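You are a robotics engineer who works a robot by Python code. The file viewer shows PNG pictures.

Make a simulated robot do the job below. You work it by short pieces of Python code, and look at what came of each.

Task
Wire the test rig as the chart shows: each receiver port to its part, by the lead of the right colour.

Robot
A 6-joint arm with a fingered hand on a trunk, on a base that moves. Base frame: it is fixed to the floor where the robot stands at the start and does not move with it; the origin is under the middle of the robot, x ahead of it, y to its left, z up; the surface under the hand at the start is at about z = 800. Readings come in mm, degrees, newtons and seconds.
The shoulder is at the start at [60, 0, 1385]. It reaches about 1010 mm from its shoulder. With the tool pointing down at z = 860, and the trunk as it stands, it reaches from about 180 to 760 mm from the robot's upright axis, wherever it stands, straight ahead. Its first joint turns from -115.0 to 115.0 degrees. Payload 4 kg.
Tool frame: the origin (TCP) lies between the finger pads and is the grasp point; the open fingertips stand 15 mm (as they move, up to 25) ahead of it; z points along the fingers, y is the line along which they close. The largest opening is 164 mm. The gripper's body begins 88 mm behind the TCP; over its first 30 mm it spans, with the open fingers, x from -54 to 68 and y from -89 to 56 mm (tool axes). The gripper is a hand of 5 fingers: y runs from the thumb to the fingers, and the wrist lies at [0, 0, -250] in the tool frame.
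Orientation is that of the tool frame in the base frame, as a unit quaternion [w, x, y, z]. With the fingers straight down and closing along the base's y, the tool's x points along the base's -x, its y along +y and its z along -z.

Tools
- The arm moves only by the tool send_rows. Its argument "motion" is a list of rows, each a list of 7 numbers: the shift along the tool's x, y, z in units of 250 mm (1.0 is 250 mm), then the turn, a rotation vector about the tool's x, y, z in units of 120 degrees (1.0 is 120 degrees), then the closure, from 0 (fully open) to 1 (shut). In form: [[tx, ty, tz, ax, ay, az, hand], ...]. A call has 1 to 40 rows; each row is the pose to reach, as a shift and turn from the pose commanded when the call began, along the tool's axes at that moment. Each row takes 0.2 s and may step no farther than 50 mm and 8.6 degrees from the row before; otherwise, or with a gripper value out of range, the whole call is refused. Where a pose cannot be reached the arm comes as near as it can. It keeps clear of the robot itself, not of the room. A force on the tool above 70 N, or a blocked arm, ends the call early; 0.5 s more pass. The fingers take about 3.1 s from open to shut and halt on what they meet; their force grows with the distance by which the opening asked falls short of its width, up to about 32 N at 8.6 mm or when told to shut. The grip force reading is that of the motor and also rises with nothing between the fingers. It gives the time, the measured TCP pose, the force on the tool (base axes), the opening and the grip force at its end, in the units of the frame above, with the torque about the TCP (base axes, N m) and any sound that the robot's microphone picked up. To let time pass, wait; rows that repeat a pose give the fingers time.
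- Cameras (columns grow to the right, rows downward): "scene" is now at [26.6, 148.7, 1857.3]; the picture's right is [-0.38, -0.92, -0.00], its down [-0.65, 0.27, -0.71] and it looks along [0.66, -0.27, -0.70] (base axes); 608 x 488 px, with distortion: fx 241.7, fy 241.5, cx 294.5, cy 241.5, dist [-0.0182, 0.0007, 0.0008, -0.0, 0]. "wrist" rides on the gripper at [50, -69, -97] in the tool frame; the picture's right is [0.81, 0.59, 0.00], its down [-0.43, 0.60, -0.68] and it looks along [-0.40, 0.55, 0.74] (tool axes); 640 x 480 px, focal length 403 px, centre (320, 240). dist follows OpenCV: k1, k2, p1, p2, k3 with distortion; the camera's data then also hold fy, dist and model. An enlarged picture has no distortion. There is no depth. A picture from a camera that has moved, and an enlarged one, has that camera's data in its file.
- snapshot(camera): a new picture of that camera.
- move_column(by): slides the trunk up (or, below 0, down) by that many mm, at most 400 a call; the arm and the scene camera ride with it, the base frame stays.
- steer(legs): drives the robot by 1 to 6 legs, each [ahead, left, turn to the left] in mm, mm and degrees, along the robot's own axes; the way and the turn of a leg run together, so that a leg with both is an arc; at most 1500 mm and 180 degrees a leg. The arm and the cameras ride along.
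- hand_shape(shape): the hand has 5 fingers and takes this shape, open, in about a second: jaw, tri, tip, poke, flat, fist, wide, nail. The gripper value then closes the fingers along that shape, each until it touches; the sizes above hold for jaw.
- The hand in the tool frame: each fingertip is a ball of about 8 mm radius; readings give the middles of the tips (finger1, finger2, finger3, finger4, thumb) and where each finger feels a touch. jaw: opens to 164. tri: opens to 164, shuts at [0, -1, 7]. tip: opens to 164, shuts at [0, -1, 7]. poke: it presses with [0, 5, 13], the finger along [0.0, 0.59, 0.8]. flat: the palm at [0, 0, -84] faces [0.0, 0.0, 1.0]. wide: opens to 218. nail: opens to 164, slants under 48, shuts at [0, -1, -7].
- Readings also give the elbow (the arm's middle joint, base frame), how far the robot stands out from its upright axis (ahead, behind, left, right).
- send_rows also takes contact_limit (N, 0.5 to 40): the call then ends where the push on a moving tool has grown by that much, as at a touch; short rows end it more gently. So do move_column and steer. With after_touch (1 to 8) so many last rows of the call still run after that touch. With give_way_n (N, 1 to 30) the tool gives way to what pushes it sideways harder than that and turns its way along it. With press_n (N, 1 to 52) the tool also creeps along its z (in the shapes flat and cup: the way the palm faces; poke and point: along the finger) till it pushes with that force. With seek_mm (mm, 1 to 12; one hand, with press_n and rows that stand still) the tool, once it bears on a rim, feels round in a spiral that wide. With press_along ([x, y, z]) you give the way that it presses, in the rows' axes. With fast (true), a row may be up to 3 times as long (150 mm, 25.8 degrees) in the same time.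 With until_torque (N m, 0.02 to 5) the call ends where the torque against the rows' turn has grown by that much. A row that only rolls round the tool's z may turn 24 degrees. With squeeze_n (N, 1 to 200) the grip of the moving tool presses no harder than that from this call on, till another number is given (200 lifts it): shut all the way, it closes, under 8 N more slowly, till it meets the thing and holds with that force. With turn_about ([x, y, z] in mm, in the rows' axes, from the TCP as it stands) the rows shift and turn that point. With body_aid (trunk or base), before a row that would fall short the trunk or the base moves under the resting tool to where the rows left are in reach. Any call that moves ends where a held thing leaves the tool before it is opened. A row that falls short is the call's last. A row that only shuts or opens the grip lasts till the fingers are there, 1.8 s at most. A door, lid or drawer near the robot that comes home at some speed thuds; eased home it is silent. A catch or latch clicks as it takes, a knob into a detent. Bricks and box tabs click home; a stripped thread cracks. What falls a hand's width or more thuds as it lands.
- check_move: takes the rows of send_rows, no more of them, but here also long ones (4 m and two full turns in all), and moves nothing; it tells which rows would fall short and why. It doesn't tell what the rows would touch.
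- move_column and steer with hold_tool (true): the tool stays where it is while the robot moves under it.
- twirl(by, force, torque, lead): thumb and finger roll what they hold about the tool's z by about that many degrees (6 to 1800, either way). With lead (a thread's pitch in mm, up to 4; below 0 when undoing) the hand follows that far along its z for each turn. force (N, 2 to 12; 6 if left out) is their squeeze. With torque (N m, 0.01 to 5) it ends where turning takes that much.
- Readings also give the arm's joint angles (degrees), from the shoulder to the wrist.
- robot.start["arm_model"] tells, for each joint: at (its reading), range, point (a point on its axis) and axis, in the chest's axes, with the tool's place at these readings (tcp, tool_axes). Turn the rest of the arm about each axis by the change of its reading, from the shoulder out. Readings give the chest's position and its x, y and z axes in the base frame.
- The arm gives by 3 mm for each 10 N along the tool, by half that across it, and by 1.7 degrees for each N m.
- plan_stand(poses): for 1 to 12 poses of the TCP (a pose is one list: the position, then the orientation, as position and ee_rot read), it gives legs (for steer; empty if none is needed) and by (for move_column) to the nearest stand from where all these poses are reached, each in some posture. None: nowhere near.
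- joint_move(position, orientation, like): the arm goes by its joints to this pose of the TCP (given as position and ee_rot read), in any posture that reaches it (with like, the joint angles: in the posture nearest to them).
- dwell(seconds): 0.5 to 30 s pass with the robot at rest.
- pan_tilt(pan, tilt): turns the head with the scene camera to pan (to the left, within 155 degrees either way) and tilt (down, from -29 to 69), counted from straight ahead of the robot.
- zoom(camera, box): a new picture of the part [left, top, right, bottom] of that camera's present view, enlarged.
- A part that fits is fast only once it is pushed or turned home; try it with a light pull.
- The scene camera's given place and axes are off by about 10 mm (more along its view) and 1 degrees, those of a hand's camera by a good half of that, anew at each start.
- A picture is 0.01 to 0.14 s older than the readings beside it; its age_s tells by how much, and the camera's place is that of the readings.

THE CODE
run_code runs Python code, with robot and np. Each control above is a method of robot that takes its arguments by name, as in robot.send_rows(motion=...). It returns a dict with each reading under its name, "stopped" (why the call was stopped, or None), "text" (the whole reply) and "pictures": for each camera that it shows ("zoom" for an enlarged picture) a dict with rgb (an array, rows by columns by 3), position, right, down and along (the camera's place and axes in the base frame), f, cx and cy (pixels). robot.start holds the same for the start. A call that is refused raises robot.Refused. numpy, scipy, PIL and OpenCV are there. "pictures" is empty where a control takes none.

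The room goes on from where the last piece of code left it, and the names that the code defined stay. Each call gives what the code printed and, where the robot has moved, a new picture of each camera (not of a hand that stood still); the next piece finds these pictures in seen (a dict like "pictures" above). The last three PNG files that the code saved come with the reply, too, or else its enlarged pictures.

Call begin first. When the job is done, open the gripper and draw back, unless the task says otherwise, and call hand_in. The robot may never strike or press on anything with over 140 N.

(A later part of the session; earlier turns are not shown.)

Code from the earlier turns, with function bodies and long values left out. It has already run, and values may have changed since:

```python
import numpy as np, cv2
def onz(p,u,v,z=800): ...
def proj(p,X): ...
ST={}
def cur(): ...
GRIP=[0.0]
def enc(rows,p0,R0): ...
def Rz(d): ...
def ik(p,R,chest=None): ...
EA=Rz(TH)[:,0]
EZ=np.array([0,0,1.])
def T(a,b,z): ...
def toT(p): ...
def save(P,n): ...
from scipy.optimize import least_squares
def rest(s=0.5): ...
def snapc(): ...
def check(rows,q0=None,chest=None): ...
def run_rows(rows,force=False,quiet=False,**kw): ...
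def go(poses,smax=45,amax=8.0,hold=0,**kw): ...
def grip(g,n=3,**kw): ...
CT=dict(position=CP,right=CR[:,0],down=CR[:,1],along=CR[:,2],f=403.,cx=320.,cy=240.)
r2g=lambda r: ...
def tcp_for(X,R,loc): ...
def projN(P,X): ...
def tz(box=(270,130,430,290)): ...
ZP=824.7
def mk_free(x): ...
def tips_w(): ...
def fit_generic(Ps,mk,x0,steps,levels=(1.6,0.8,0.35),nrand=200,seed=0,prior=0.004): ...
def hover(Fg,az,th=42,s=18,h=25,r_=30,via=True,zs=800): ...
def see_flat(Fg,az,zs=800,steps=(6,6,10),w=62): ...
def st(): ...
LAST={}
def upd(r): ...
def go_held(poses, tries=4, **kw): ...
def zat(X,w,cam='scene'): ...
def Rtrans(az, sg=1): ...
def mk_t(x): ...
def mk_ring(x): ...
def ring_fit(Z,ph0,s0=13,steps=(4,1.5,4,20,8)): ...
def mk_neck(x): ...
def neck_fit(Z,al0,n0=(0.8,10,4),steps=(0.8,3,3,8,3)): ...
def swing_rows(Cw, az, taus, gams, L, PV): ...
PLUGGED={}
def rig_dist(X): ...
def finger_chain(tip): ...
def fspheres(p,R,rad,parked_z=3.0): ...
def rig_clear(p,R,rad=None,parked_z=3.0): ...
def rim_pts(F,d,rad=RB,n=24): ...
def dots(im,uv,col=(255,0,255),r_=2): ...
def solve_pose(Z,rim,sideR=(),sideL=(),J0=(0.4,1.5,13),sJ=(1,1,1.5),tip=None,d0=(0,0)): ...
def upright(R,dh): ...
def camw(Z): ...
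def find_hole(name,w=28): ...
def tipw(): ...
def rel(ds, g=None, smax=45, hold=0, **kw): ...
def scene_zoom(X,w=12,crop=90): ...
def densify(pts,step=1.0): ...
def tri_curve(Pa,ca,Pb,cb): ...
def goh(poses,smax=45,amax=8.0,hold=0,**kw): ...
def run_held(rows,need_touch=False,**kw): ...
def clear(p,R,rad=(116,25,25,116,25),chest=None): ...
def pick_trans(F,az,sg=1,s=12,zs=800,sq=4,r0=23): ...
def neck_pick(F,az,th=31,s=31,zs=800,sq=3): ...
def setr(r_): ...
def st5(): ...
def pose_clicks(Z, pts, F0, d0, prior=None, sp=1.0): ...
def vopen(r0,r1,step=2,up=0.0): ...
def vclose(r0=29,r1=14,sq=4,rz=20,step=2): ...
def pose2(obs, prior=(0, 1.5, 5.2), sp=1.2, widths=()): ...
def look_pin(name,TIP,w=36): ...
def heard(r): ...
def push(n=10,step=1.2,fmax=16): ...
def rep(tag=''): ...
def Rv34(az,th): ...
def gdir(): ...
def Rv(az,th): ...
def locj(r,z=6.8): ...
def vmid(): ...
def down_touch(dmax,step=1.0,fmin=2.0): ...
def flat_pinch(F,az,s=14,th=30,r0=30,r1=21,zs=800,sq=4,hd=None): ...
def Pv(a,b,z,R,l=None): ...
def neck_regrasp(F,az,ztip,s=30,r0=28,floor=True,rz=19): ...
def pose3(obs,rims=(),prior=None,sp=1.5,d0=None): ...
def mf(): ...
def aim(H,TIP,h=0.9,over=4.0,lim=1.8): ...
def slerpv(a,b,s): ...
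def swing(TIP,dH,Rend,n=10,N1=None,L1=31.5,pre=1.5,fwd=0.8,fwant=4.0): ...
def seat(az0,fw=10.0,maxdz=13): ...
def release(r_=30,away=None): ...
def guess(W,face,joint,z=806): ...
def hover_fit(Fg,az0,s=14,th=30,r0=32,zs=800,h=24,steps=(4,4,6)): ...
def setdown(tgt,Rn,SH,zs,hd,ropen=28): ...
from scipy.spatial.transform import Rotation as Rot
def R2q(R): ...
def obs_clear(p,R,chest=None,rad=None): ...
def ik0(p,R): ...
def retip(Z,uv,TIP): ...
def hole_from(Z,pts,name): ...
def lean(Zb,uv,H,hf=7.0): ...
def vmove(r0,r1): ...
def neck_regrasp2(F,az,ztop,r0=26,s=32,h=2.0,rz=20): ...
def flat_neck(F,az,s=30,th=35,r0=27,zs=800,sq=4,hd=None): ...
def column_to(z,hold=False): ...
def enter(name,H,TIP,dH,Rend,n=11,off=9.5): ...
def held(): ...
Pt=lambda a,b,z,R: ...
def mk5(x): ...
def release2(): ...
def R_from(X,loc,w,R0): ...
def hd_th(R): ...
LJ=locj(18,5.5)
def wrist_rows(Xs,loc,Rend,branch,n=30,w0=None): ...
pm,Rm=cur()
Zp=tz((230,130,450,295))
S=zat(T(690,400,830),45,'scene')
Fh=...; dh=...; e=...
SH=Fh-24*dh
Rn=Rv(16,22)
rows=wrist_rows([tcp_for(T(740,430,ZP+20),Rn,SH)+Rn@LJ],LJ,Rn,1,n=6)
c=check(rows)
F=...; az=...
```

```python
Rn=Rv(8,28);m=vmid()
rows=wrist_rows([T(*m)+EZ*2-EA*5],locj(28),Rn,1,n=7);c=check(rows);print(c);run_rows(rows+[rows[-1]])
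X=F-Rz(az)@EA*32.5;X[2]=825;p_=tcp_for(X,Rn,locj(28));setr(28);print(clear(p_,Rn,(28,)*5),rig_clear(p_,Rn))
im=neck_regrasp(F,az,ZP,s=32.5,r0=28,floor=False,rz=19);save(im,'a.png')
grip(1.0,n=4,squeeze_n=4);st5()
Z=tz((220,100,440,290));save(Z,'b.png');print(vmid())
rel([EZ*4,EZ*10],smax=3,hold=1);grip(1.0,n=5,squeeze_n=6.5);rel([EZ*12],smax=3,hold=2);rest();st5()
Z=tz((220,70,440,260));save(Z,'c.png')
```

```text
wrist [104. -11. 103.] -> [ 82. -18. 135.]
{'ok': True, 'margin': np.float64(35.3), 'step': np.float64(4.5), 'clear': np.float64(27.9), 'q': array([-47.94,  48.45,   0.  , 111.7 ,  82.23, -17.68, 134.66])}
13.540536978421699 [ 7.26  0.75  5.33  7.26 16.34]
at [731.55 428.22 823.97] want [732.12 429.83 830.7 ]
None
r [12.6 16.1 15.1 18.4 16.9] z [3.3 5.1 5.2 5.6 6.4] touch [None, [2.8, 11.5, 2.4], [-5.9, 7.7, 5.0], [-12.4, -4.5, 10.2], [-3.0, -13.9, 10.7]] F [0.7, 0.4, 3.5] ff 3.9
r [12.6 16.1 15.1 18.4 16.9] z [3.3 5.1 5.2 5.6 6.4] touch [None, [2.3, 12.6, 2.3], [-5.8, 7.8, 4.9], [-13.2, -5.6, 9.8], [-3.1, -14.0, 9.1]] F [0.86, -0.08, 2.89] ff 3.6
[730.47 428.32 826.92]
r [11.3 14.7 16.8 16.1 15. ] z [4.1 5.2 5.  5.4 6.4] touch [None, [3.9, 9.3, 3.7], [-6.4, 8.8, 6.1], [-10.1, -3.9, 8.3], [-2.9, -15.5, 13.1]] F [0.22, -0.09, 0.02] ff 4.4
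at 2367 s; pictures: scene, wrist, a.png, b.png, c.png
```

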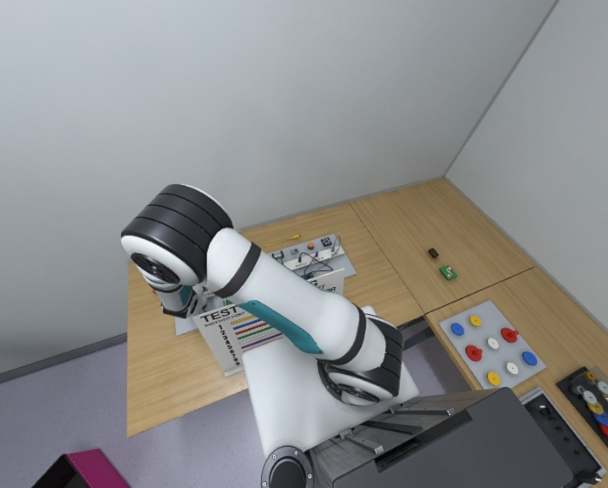

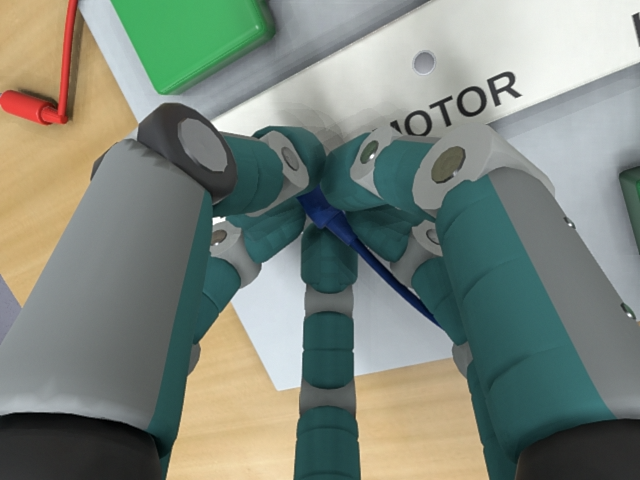

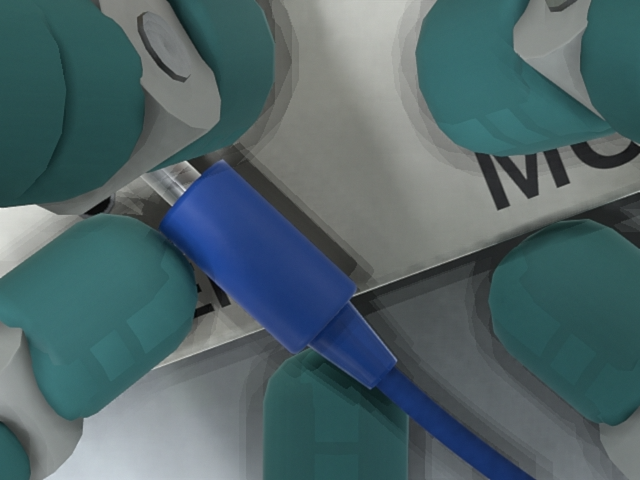

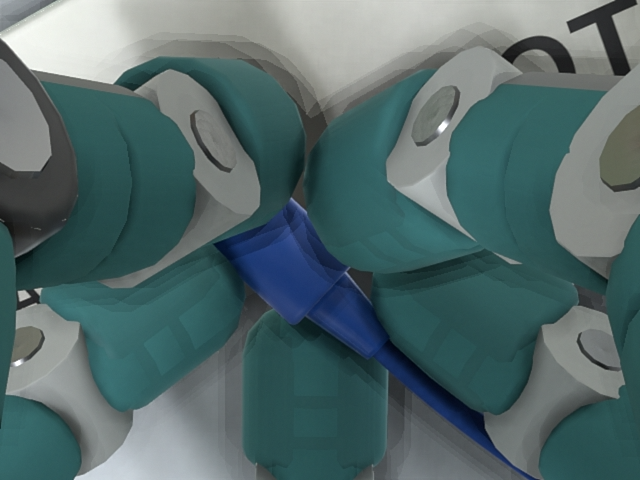

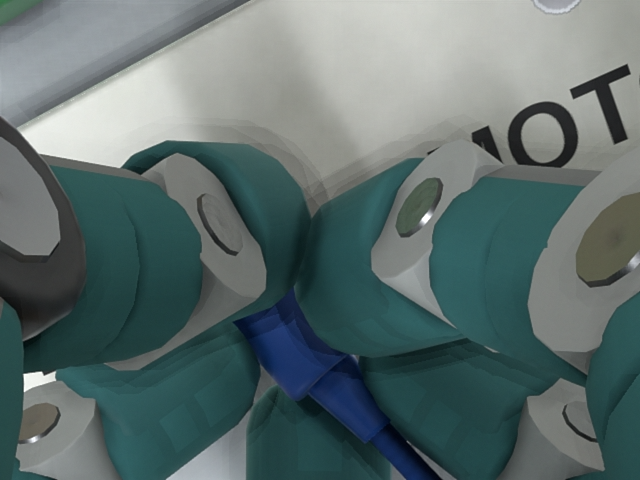

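```python
print(vmid())
grip(1.0,n=8,squeeze_n=10);st5();print(LAST['text'][:300])
Z=tz((220,70,440,260));save(Z,'c.png')
```

```text
[729.05 429.11 846.99]
r [ 8.1 11.7 15.4 13.8 16.2] z [3.  4.3 4.6 4.8 6.8] touch [[3.0, -1.4, 3.4], [3.3, 7.1, 2.6], [-5.8, 8.2, 6.1], [-9.0, -2.9, 7.8], [-3.4, -15.4, 13.5]] F [-0.07, 0.01, -0.03] ff 9.6
t: 2369.1
position: [841.8, 144.9, 857.4]
ee_rot: [0.151, -0.608, 0.757, -0.187]
wrist_force: [0.6, 0.0, 0.3]
mean force: [-0.07, 0.01, -0.03]
torque: [-0.04, 0.0, 0.0]
finger_gap: 16.6
finger_force: 9.6
shape: jaw
fingertips: [[7.3, -3.5, 3.0], [8.1, 8.5, 4.3], [-8.1, 13.1, 4.6], [-13.2, -3.9, 4.8]
at 2369 s; pictures: scene, wrist, c.png
```

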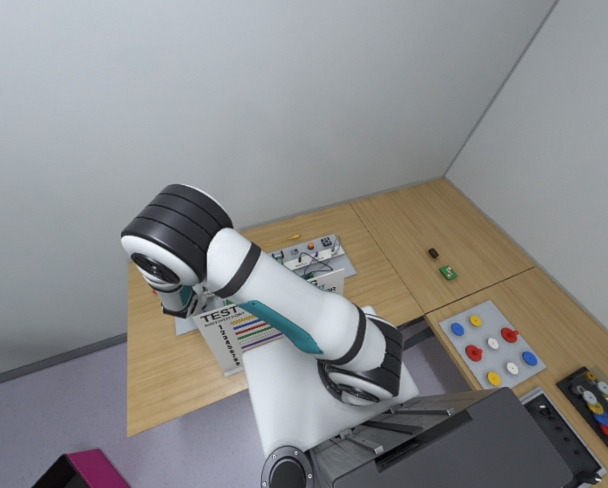

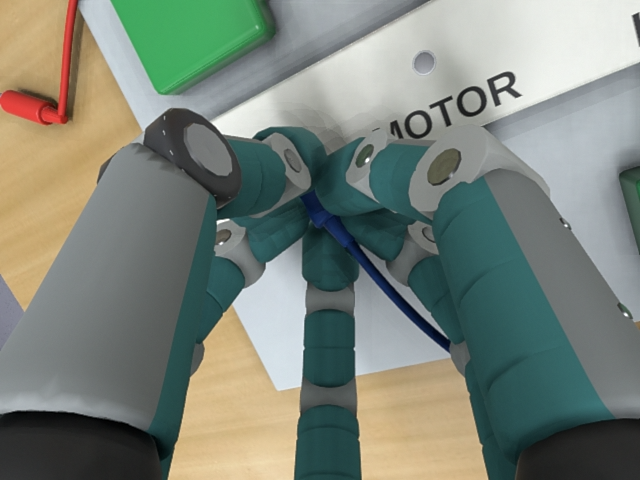

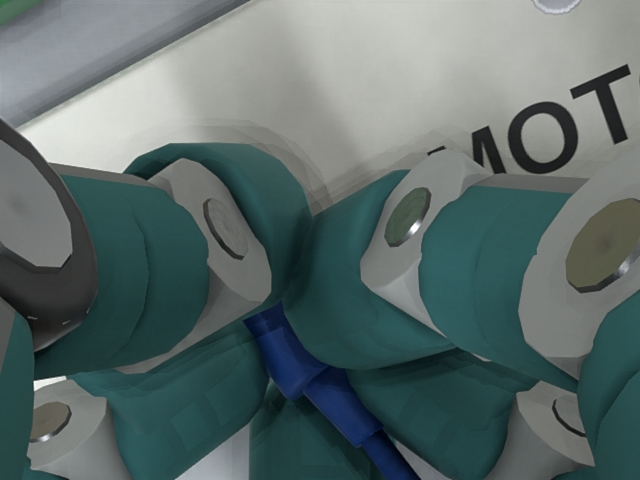

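```python
grip(1.0,n=3,squeeze_n=5);st5()
Zb=tz((280,175,380,250));save(Zb,'b.png')
```

```text
r [ 9.6 13.9 15.6 14.6 14.9] z [3.  4.4 5.9 6.2 7.1] touch [[2.8, 0.0, 4.7], [2.4, 7.6, 3.0], [-6.9, 8.1, 6.3], [-9.2, -3.0, 7.7], [-4.2, -14.0, 15.3]] F [0.03, 0.12, 0.05] ff 4.6
at 2370 s; pictures: scene, wrist, b.png
```

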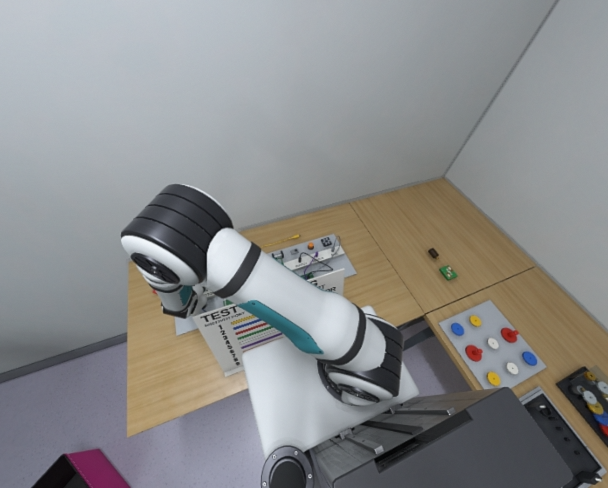

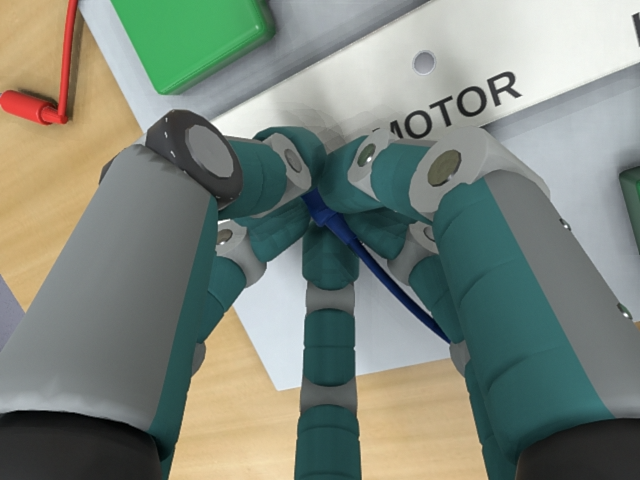

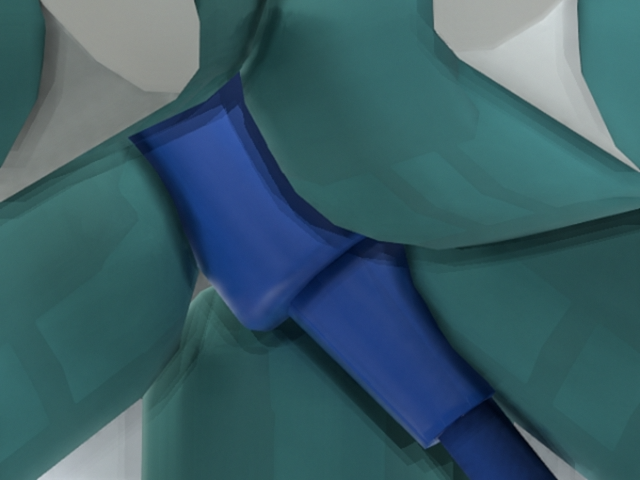

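```python
tc=[np.array(t_) for t_ in LAST['touch']]
def res(x):
    F=x[:3];d=x[3:]/np.linalg.norm(x[3:]);o=[]
    for s_,uv in ((-24,(325,278)),(-34,(461,420))): o+=list((projN(Zb,F+d*s_)-np.array(uv))/Zb['f']*140/0.3)
    for i,rad in ((0,5.5),(3,6),(4,6),(1,4),(2,5)): o.append((np.linalg.norm(np.cross(tc[i]-F,d))-rad)/1.0)
    return np.r_[o,(np.linalg.norm(x[3:])-1)*10]
d0=np.array([-0.25,-0.8,0.5]);s=least_squares(res,np.r_[np.array([-1,6,6])+24*d0,d0]);F=s.x[:3];d=s.x[3:]/np.linalg.norm(s.x[3:]);TIP=F+6.9*d;dH=d
print(F,d,np.degrees(np.arccos(d[2])),TIP,s.fun.round(1),proj(CT,TIP))
for hd,th in ((0,0),(355,5),(350,10)):
    R_=Rv(hd,th);p_=tcp_for(T(738,445,818),R_,TIP);print(hd,th,toT(R_@d),[q.round(0) for q in ik(p_,R_)],rig_clear(p_,R_,(14,)*5).round(1))
```

```text
[ -8.8  -11.81  18.72] [-0.29 -0.74  0.61] 52.54200426582429 [-10.8  -16.91  22.92] [ 0.6  0.1 -0.5 -0.2  1.2 -0.7 -0.1 -0.5  0.8 -0. ] [271.77 153.74]
0 0 [ 0.74  0.29 -0.61] [array([ -43.,   51.,    0.,  100.,    0.,   29., -137.]), array([ -43.,   51.,    0.,  100., -180.,  -29.,   43.])] [12.1 20.1 20.1 12.1  4.5]
355 5 [ 0.81  0.22 -0.54] [array([ -45.,   50.,    0.,  103.,   -9.,   24., -121.]), array([-45.,  50.,   0., 103., 171., -24.,  59.])] [14.7 17.6 17.6 12.6  5.9]
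350 10 [ 0.87  0.14 -0.47] [array([ -48.,   50.,    0.,  105.,  -24.,   21., -100.]), array([-48.,  50.,   0., 105., 156., -21.,  80.])] [17.3 15.  15.  12.9  7.4]
at 2370 s; pictures: none, as the robot has not moved
```

```python
Rn=Rv(0,14);X=T(735,445,817.5)
rows=wrist_rows([T(715,440,850),X+EZ*2],TIP,Rn,1,n=14);c=check(rows);print(c,rig_clear(*rows[-1][:2],(14,)*5))
if c['ok']:
    run_held(rows+[rows[-1]]*2);rest();p,R=cur();print(toT(p+R@TIP),toT(R@dH),ST['joint angles'])
    rel([-EZ*2],hold=2);f0=mf()
    for i in range(12):
        rel([EA*1.0],hold=2);f=toT(mf())
        if f[0]<-1.5: break
    p,R=cur();print(i,f,toT(p+R@TIP));st5()
    save(tz((220,70,440,260)),'a.png')
```

```text
wrist [ 80. -18. 139.] -> [140. -16.  86.]
{'ok': False, 'margin': np.float64(23.9), 'step': np.float64(4.3), 'clear': np.float64(6.7), 'q': array([-48.57,  48.76,   0.  , 109.04, 140.11, -16.36,  86.47])} [17.37 14.3  14.3  17.37  9.87]
at 2370 s; pictures: none, as the robot has not moved
```

```python
Rn=Rv(0,14);X=T(735,470,817.5)
rows=wrist_rows([T(745,470,850),T(730,470,835),X+EZ*2],TIP,Rn,1,n=16);c=check(rows);print(c,np.min([rig_clear(r[0],r[1],(14,)*5) for r in rows],axis=0))
print(min((rig_dist(r[0]+r[1]@TIP)[0] for r in rows)))
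if c['ok']:
    run_held(rows+[rows[-1]]*2);rest();p,R=cur();print(toT(p+R@TIP),toT(R@dH),ST['joint angles'])
    rel([-EZ*2],hold=2);f0=mf()
    for i in range(12):
        rel([EA*1.0],hold=2);f=toT(mf())
        if f[0]<-1.5: break
    p,R=cur();print(i,f,toT(p+R@TIP));st5()
    save(tz((220,70,440,260)),'a.png')
```

```text
wrist [ 80. -18. 139.] -> [144. -19.  84.]
{'ok': True, 'margin': np.float64(19.7), 'step': np.float64(4.0), 'clear': np.float64(9.1), 'q': array([-50.47,  50.24,   0.  , 105.33, 144.32, -18.59,  83.89])} [17.37 14.3  14.3  17.37  9.87]
7.999999999999886
[736.75 469.74 820.56] [ 0.86  0.3  -0.41] [-50.4, 50.1, 0.0, 105.5, 144.1, -18.3, 84.0]
5 [-1.81  0.3   0.67] [740.58 468.3  817.33]
r [ 9.6 12.  13.6 12.4 12. ] z [3.6 5.6 6.  4.9 6.6] touch [[4.2, -3.5, 5.5], [3.8, 4.7, 6.0], [-4.8, 8.2, 7.0], [-6.2, -1.6, 7.5], None] F [-1.59, 0.91, 0.67] ff 5.1
at 2380 s; pictures: scene, wrist, a.png
```

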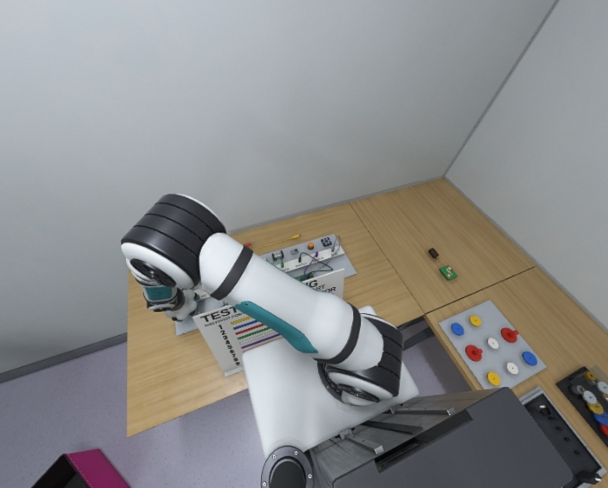

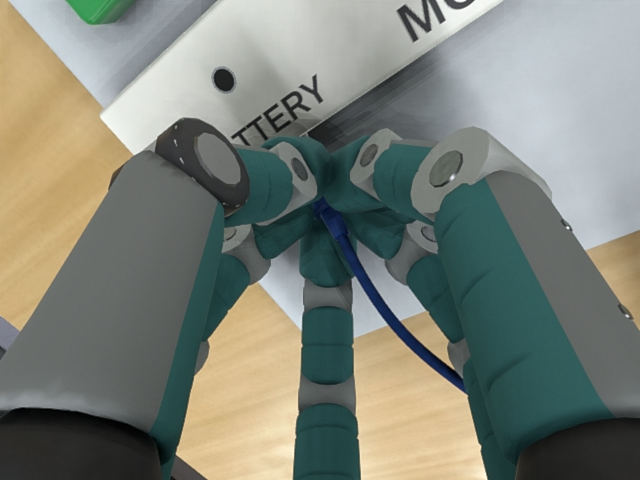

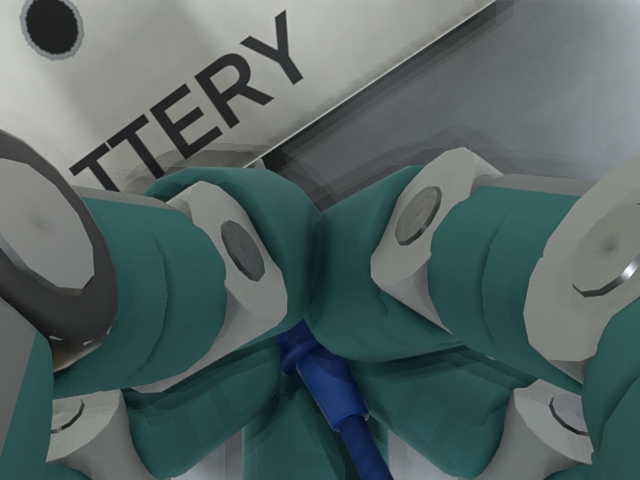

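```python
for i in range(3):
    rel([EA*1.2+EZ*1.3],hold=2);print(toT(mf()).round(1))
rel([-EA*5+EZ*2,-EA*5+EZ*22],smax=4,hold=2);rest();st5()
Za=tz((250,90,350,165));Zb=tz((280,175,380,250));save(Za,'a.png');save(Zb,'b.png')
```

```text
[-2.2  0.4  0.5]
[-2.5 -0.1  1.1]
stop: stopped in row 3: the held thing left the tool; the commanded pose is 
[-2.2 -0.4  1.6]
r [ 9.2 12.  13.8 12.4 12. ] z [4.3 5.6 5.4 4.9 6.6] touch [[4.8, -3.4, 4.9], [3.8, 4.6, 6.0], [-4.0, 5.1, 6.7], [-5.6, -2.0, 5.8], None] F [-0.24, -0.21, -0.21] ff 5.0
at 2385 s; pictures: scene, wrist, a.png, b.png
```

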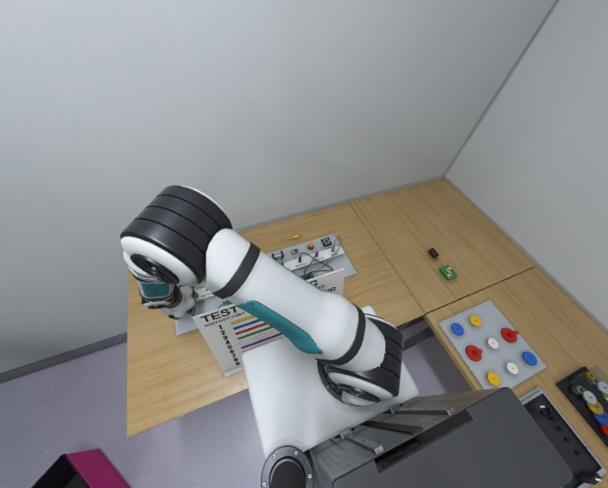

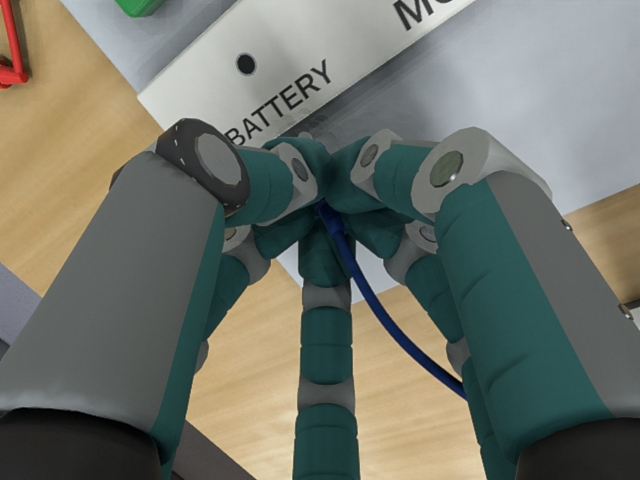

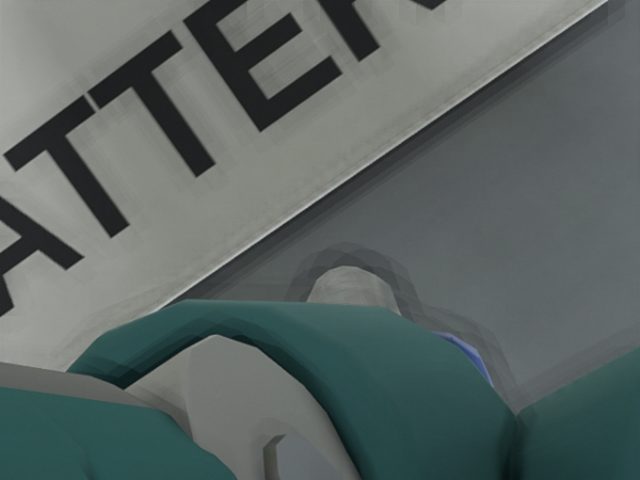

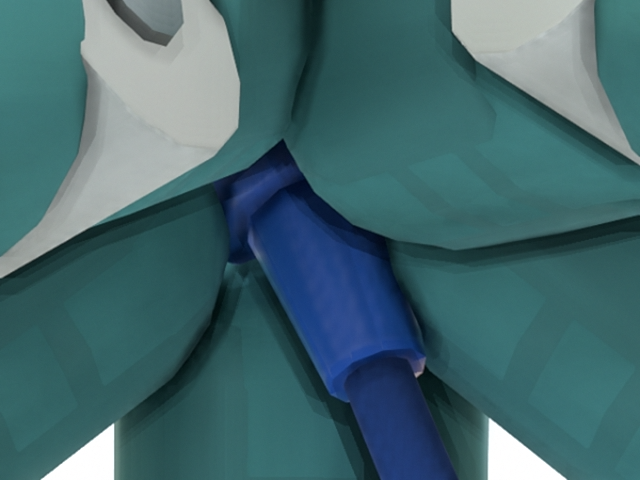

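```python
F,d=pose3([(Za,6.9,(352,312)),(Zb,-34,(379,378))],prior=[-0.3,5.0,6.0],sp=1.0)
TIP=F+6.9*d;dH=d
LJ=locj(6,5.5);setr(13)
Rn=Rv(62,-10)
rows=wrist_rows([T(720,450,930),T(690,275,945)],LJ,Rn,0,n=30);c=check(rows);print(c);print([hd_th(r[1]) for r in rows[::4]])
pm,Rm=cur();print(max([round(np.degrees(np.linalg.norm(Rot.from_matrix(a.T@b[1]).as_rotvec())),1) for a,b in zip([Rm]+[r[1] for r in rows],rows)]))
if c['ok']:
    run_held(rows+[rows[-1]]*2);rest();st5();print(ST['joint angles'])
    S=zat(T(690,260,860),40,'scene');save(S,'b.png')
```

```text
F [-1.99 -6.71 28.44] d [-0.04 -0.45  0.89] tilt 27.0 tip [-2.26 -9.83 34.59] J [-0.67  8.66 -1.86] res 0.63
wrist [148. -20.  80.] -> [ -7.  40. 157.]
{'ok': True, 'margin': np.float64(15.0), 'step': np.float64(20.7), 'clear': np.float64(39.9), 'q': array([-32.81,  29.85,   0.  , 119.42,  -7.5 ,  39.59, 156.98])}
[(2, 16, 16), (11, 21, 21), (23, 22, 24), (29, 18, 22), (36, 13, 18), (46, 6, 11), (56, -4, 5)]
7.8
Traceback (most recent call last):
  File "code368", line 8, in <module>
    run_held(rows+[rows[-1]]*2);rest();st5();print(ST['joint angles'])
    ~~~~~~~~^^^^^^^^^^^^^^^^^^^
  File "code95", line 8, in run_held
    try: r=run_rows(rows,quiet=True,**kw);msg=r['stopped']
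           ~~~~~~~~^^^^^^^^^^^^^^^^^^^^^^
  File "code21", line 34, in run_rows
    if oor: raise Halt(r[oor[0]])
            ^^^^^^^^^^^^^^^^^^^^^
Halt: row 9 (row 9: the arm can't take that pose from this posture; short by 17.0 mm and 5.0 degrees)
at 2387 s; pictures: scene, wrist
```

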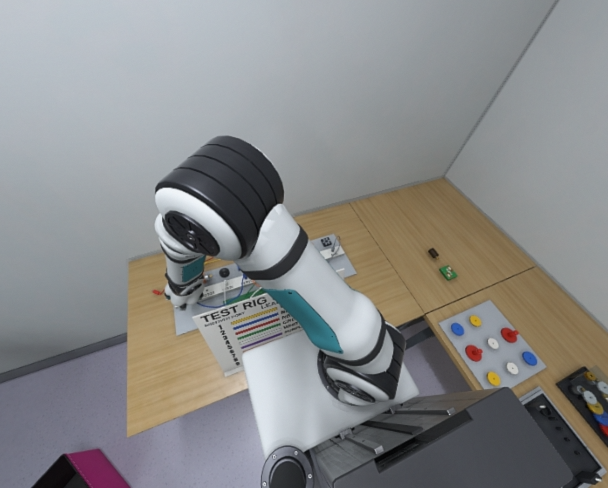

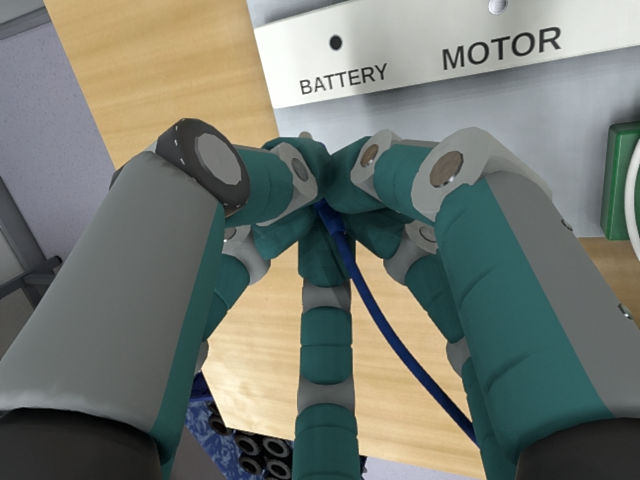

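```python
rest();st5();print(ST['joint angles'],hd_th(cur()[1]),toT(cur()[0]))
w=np.array(ST['joint angles'][4:])
rows=wrist_rows([T(720,440,935),T(690,275,945)],LJ,Rn,0,n=24,w0=(w[0],max(w[1],0)+3.5,w[2]))
pm,Rm=cur();print([round(np.degrees(np.linalg.norm(Rot.from_matrix(a.T@b[1]).as_rotvec())),1) for a,b in zip([Rm]+[r[1] for r in rows],rows)]);print(check(rows))
print(robot.check_move(motion=enc(rows,pm,Rm))['text'][:200])
```

```text
r [ 9.2 12.  13.8 12.4 12. ] z [4.3 5.6 5.4 4.9 6.6] touch [[5.4, -2.9, 6.2], [4.2, 5.0, 6.1], [-5.3, 6.8, 6.9], [-6.2, -1.6, 5.6], None] F [0.05, -0.42, -0.3] ff 4.8
[-43.8, 32.8, 0.0, 122.5, 110.1, -0.6, 92.2] (20, 23, 24) [720.65 438.55 933.7 ]
wrist [110.   4.  92.] -> [ -8.  40. 157.]
[np.float64(4.5), np.float64(1.6), np.float64(1.5), np.float64(1.5), np.float64(1.6), np.float64(1.6), np.float64(1.7), np.float64(1.7), np.float64(1.8), np.float64(1.9), np.float64(2.0), np.float64(2.1), np.float64(2.3), np.float64(2.4), np.float64(2.6), np.float64(2.8), np.float64(2.9), np.float64(3.1), np.float64(3.3), np.float64(3.5), np.float64(3.7), np.float64(3.9), np.float64(4.1), np.float64(4.3)]
{'ok': True, 'margin': np.float64(15.0), 'step': np.float64(5.6), 'clear': np.float64(56.5), 'q': array([-32.87,  29.91,   0.  , 119.34,  -7.5 ,  39.64, 157.04])}
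every row is in reach
fingertips at the last pose, as now bent (base frame): [[754.0, 15.0, 945.0], [745.0, 9.0, 946.0], [733.0, 19.0, 946.0], [742.0, 32.0, 944.0], [755.0, 28.0, 941.0]]
at 2388 s; pictures: scene, wrist
```

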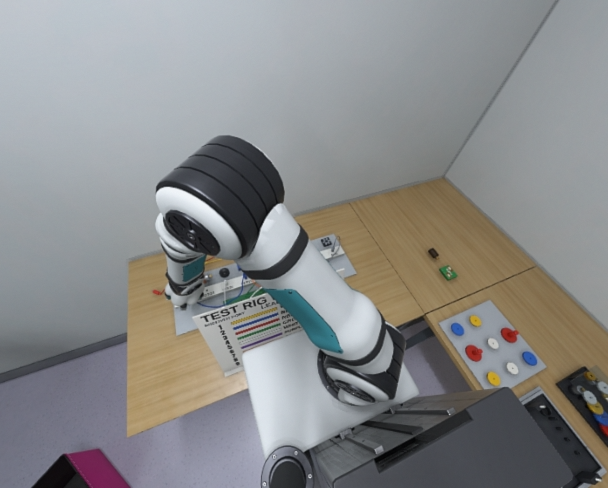

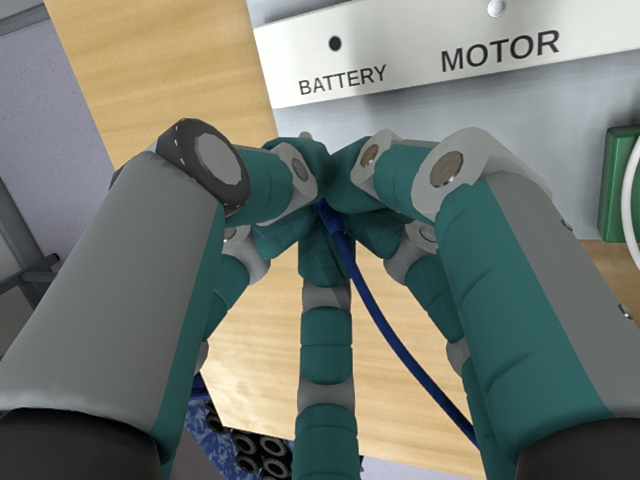

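```python
run_held(rows+[rows[-1]]*2);rest();st5();print(ST['joint angles'])
S=zat(T(690,260,860),40,'scene');save(S,'b.png')
```

```text
r [ 9.2 12.  13.8 12.4 12. ] z [4.3 5.6 5.4 4.9 6.6] touch [[4.9, -2.2, 5.1], [3.4, 5.4, 5.6], [-5.7, 6.3, 5.7], [-6.0, -1.9, 5.8], None] F [-0.13, 0.04, -0.39] ff 5.3
[-33.2, 29.9, 0.0, 119.3, -7.3, 39.9, 157.4]
at 2394 s; pictures: scene, wrist, b.png
```

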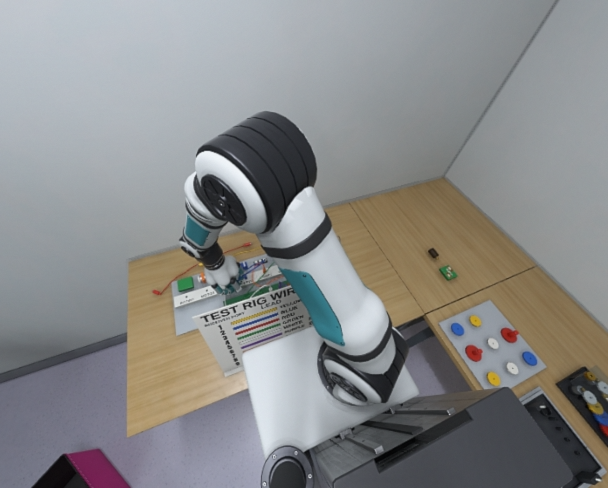

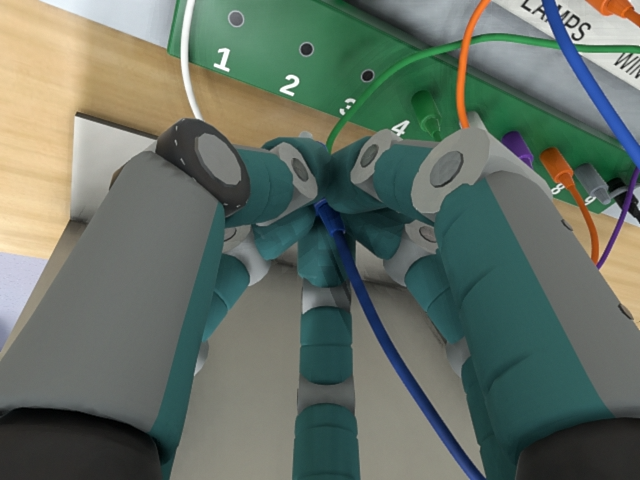

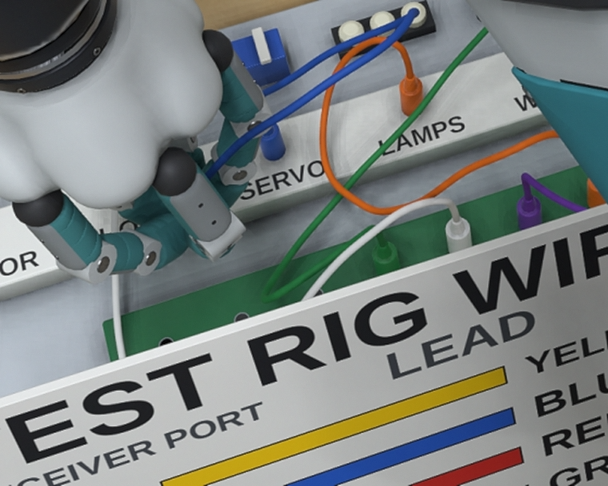

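```python
Rn=cur()[1]
Pt=lambda a,b,z,R:(tcp_for(T(a,b,z),R,TIP),R,None)
goh([Pt(700,300,885,Rn),Pt(695,295,850,Rn),Pt(685,277,842,Rn)],smax=7,hold=2);rest();st5()
Za=tz((255,90,355,165));Zb=tz((280,175,380,250));save(Za,'a.png');save(Zb,'b.png')
```

```text
r [ 9.2 12.  13.8 12.4 12. ] z [4.3 5.6 5.4 4.9 6.6] touch [[4.7, -2.6, 5.2], [3.1, 5.0, 6.4], [-4.5, 5.4, 6.2], [-5.3, -2.5, 5.4], None] F [0.4, -0.23, 0.05] ff 4.9
at 2398 s; pictures: scene, wrist, a.png, b.png
```

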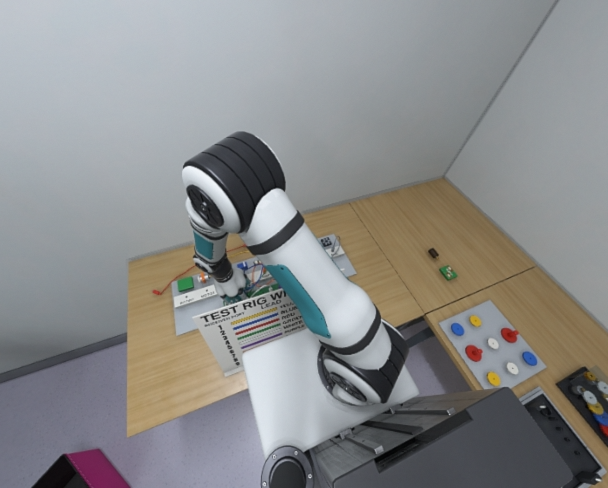

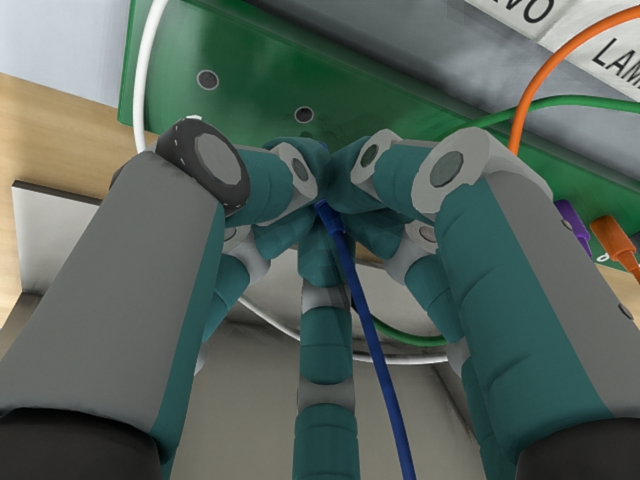

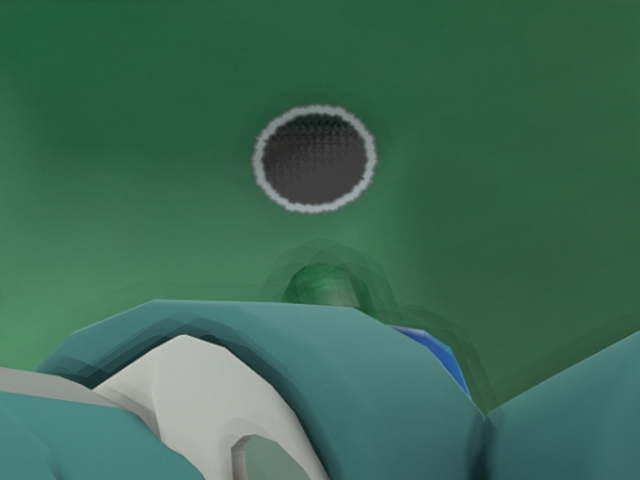

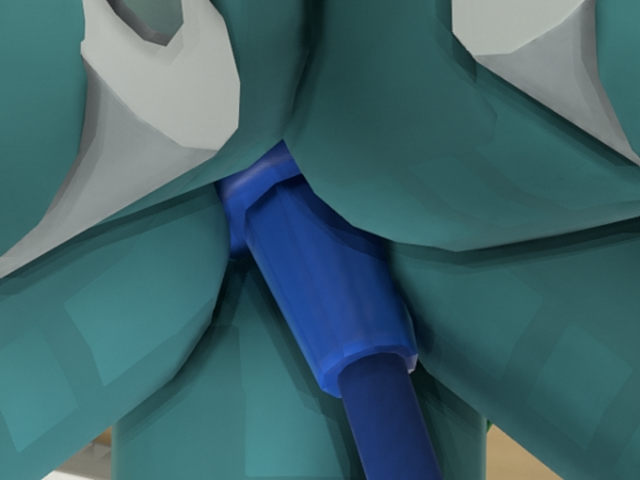

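```python
F,d=pose3([(Za,6.9,(328,309)),(Zb,-34,(372,377))],prior=[-0.5,5.0,6.0],sp=1.0)
TIP=F+6.9*d;dH=d
H,im=find_hole('2',w=24)
p,R=cur();print(toT(R@d));t=H+EZ*9-(p+R@TIP);rel([t],smax=4,hold=2);rest()
Z,W,H=look_pin('2',TIP)
Zh,Zb=enter('2',H,TIP,dH,Rv(62,-5),n=8,off=5)
```

```text
F [-1.74 -6.52 28.76] d [-0.02 -0.44  0.9 ] tilt 26.2 tip [-1.9  -9.56 34.95] J [-0.98  8.49 -1.74] res 0.61
hole 2 [-0.49 -1.87  3.3 ] 0.65
[ 0.11  0.26 -0.96]
hole [-0.11 -0.99] 0.65 tip px [322.6  313.75]
t [ 1.41  0.15 -8.23] los 37.0
along -0.8 [ 0.06 -0.69  2.01]
hole [ 1.62 -1.7 ] 0.32 tip px [322.6  313.75]
L0 32.8 N0 [-1.16  4.93  5.5 ]
1 [-0.4 -1.   3.4] 0.2 [] 
2 [-0.7 -1.1  4. ] 0.2 [] 
3 [-0.3  0.1  1.6] 0.9 [] stopped in row 2: the held thing left th
4 [-0.  -0.4  2.5] 1.3 [] 
5 [-0.5  0.4  2.1] 1.8 [] stopped in row 2: the held thing left th
6 [-0.  -0.9  4.1] 1.8 [] 
7 [-0.6 -0.9  3.6] 1.9 [] 
8 [-0.6 -0.2  3.4] 2.1 [] 
r [ 9.2 10.3 12.7 11.2 12. ] z [4.3 4.  4.3 5.2 6.6] touch [None, [3.6, 5.1, 8.7], [-5.4, 6.2, 10.0], [-6.3, -2.3, 7.5], None] F [-0.6, 0.0, 3.4] ff 5.3
at 2408 s; pictures: scene, wrist, a.png, b.png, c.png
```

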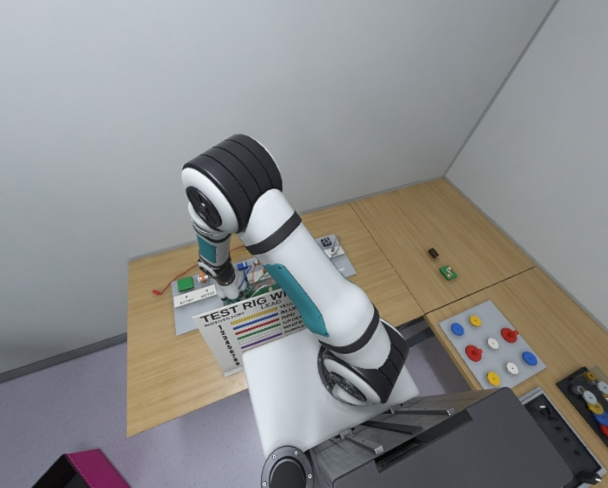

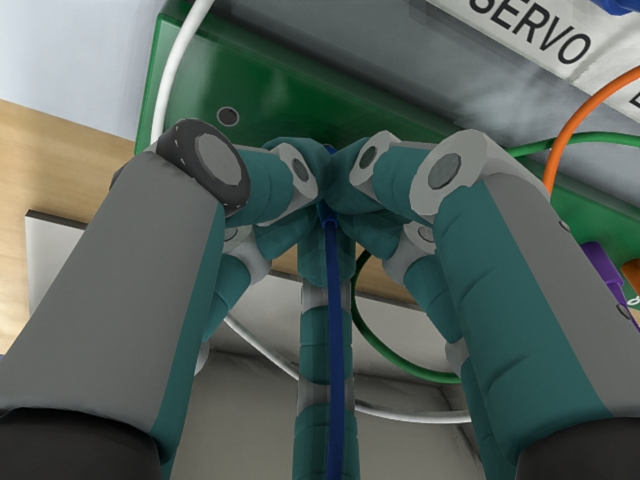

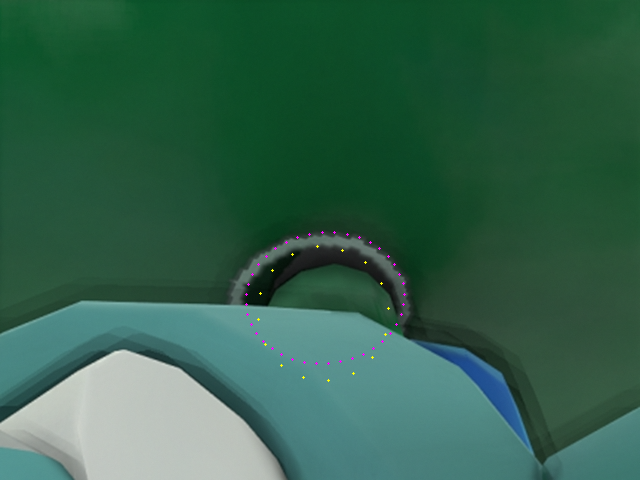

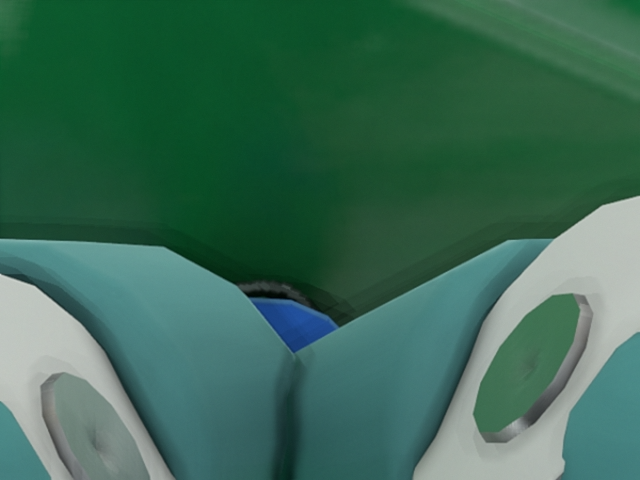

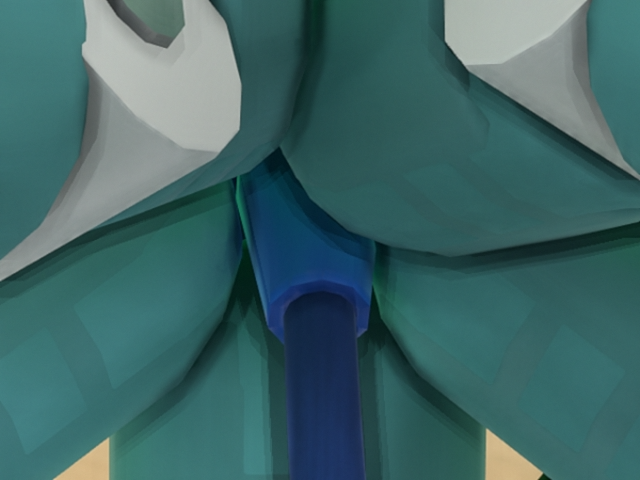

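```python
W=camw(Zh);print(projN(W,H))
Hh=onz(W,264,284+52,ZP);print(toT(Hh-H))
e=lean(Zb,(319,321),(Hh+H)/2);rel([-e*0.78-EZ],smax=2,hold=2)
ok=seat(60,fw=10,maxdz=18);st5()
Zh=tz((285,100,385,175));save(Zh,'a.png')
```

```text
[257.99 340.52]
[ 0.46 -0.14  0.01]
joint off [1.63 2.35 0.  ] deg 3.8
(0, 0) 5.1 [-0.1 -1.   6.3] True
seated [-0.2 -0.4 10. ] [685.97 276.71 848.93]
r [ 9.2 10.3 12.7 11.  12.5] z [4.3 4.  4.3 4.4 5. ] touch [[5.2, -2.2, 5.5], [4.3, 5.8, 7.6], [-4.7, 5.7, 7.7], [-6.1, -1.4, 7.8], None] F [-0.3, -0.3, 10.0] ff 4.4
at 2412 s; pictures: scene, wrist, a.png
```

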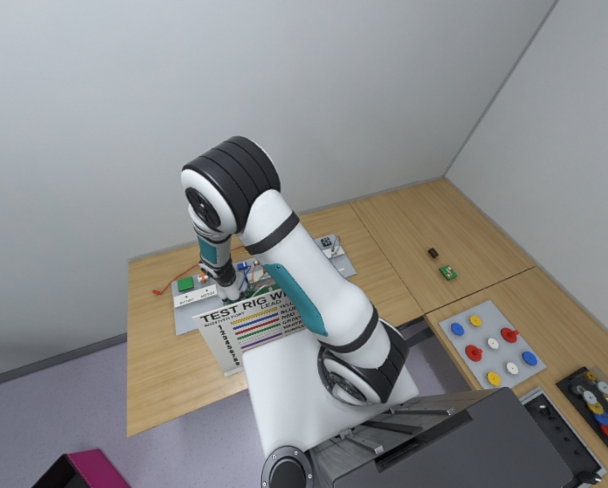

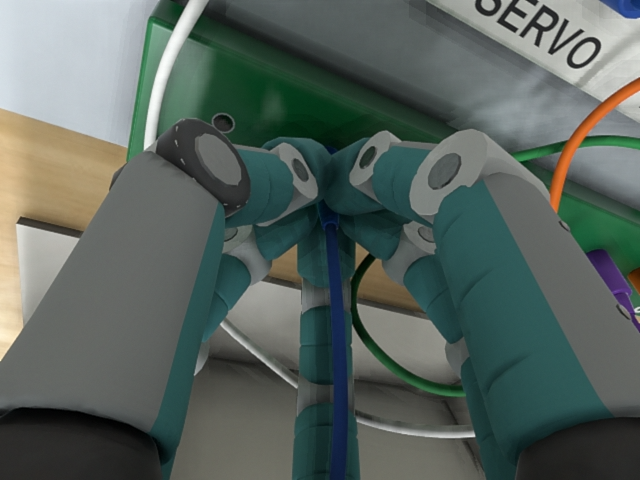

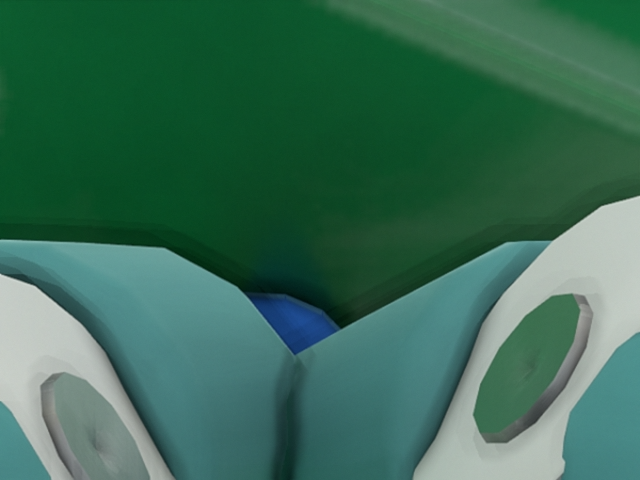

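```python
PLUGGED['2']='blue';rel([EZ*3]);release(26)
p,R=cur();g_=Rz(62)@EA
rel([EZ*40+g_*50],smax=12,hold=1,g=r2g(45));setr(45);st5()
go([(T(720,400,1040),Rv(120,15),r2g(70)),(T(700,380,1030),Rv(150,25),r2g(70))],hold=2);setr(70);rest()
W=snapc();save(W,'a.png')
S=zat(T(730,260,850),45,'scene');save(S,'b.png')
```

```text
r [25.  25.2 24.9 26.6 26.2] z [6.2 6.9 7.  7.  7.1] touch None F [0.42, -0.37, 0.4] ff 0.1
r [25.  26.1 26.2 26.6 26.2] z [6.2 6.9 6.9 7.  7.1] touch None F [0.18, -0.12, 0.15] ff 0.0
r [45.1 45.3 44.2 44.7 45.2] z [7.7 6.6 7.2 6.4 6.7] touch None F [-0.4, -0.4, -0.9] ff 0.0
at 2425 s; pictures: scene, wrist, a.png, b.png
```

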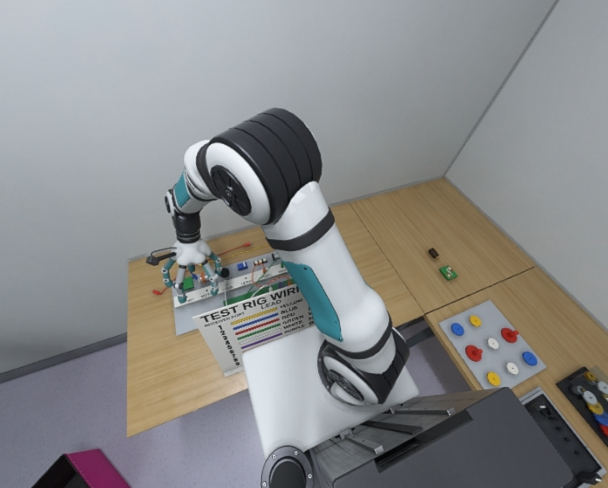

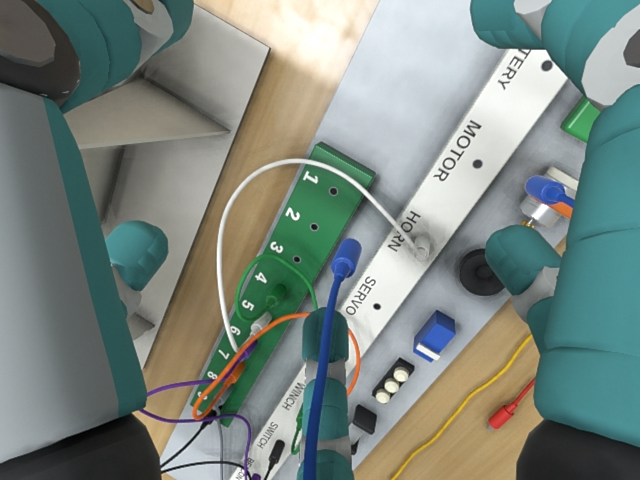

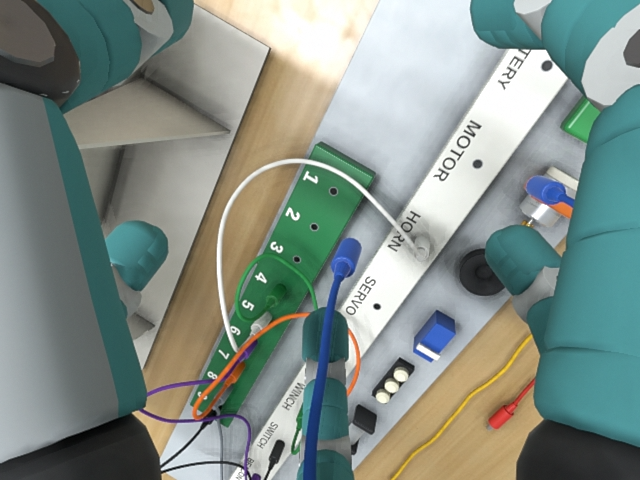

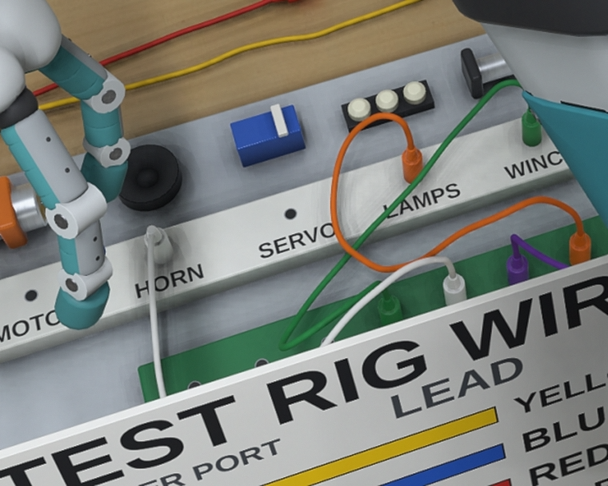

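```python
del PLUGGED['2'],PLUGGED['SERVO']
p,R=cur();S=zat(p-40*R[:,2],45,'scene');save(S,'a.png')
Z=tz((240,300,640,480));save(Z,'b.png');st5()
```

```text
r [70.  70.4 70.1 69.7 68.8] z [7.3 7.  6.2 6.7 6.8] touch None F [-0.36, 0.04, -0.7] ff 0.0
at 2425 s; pictures: a.png, b.png
```

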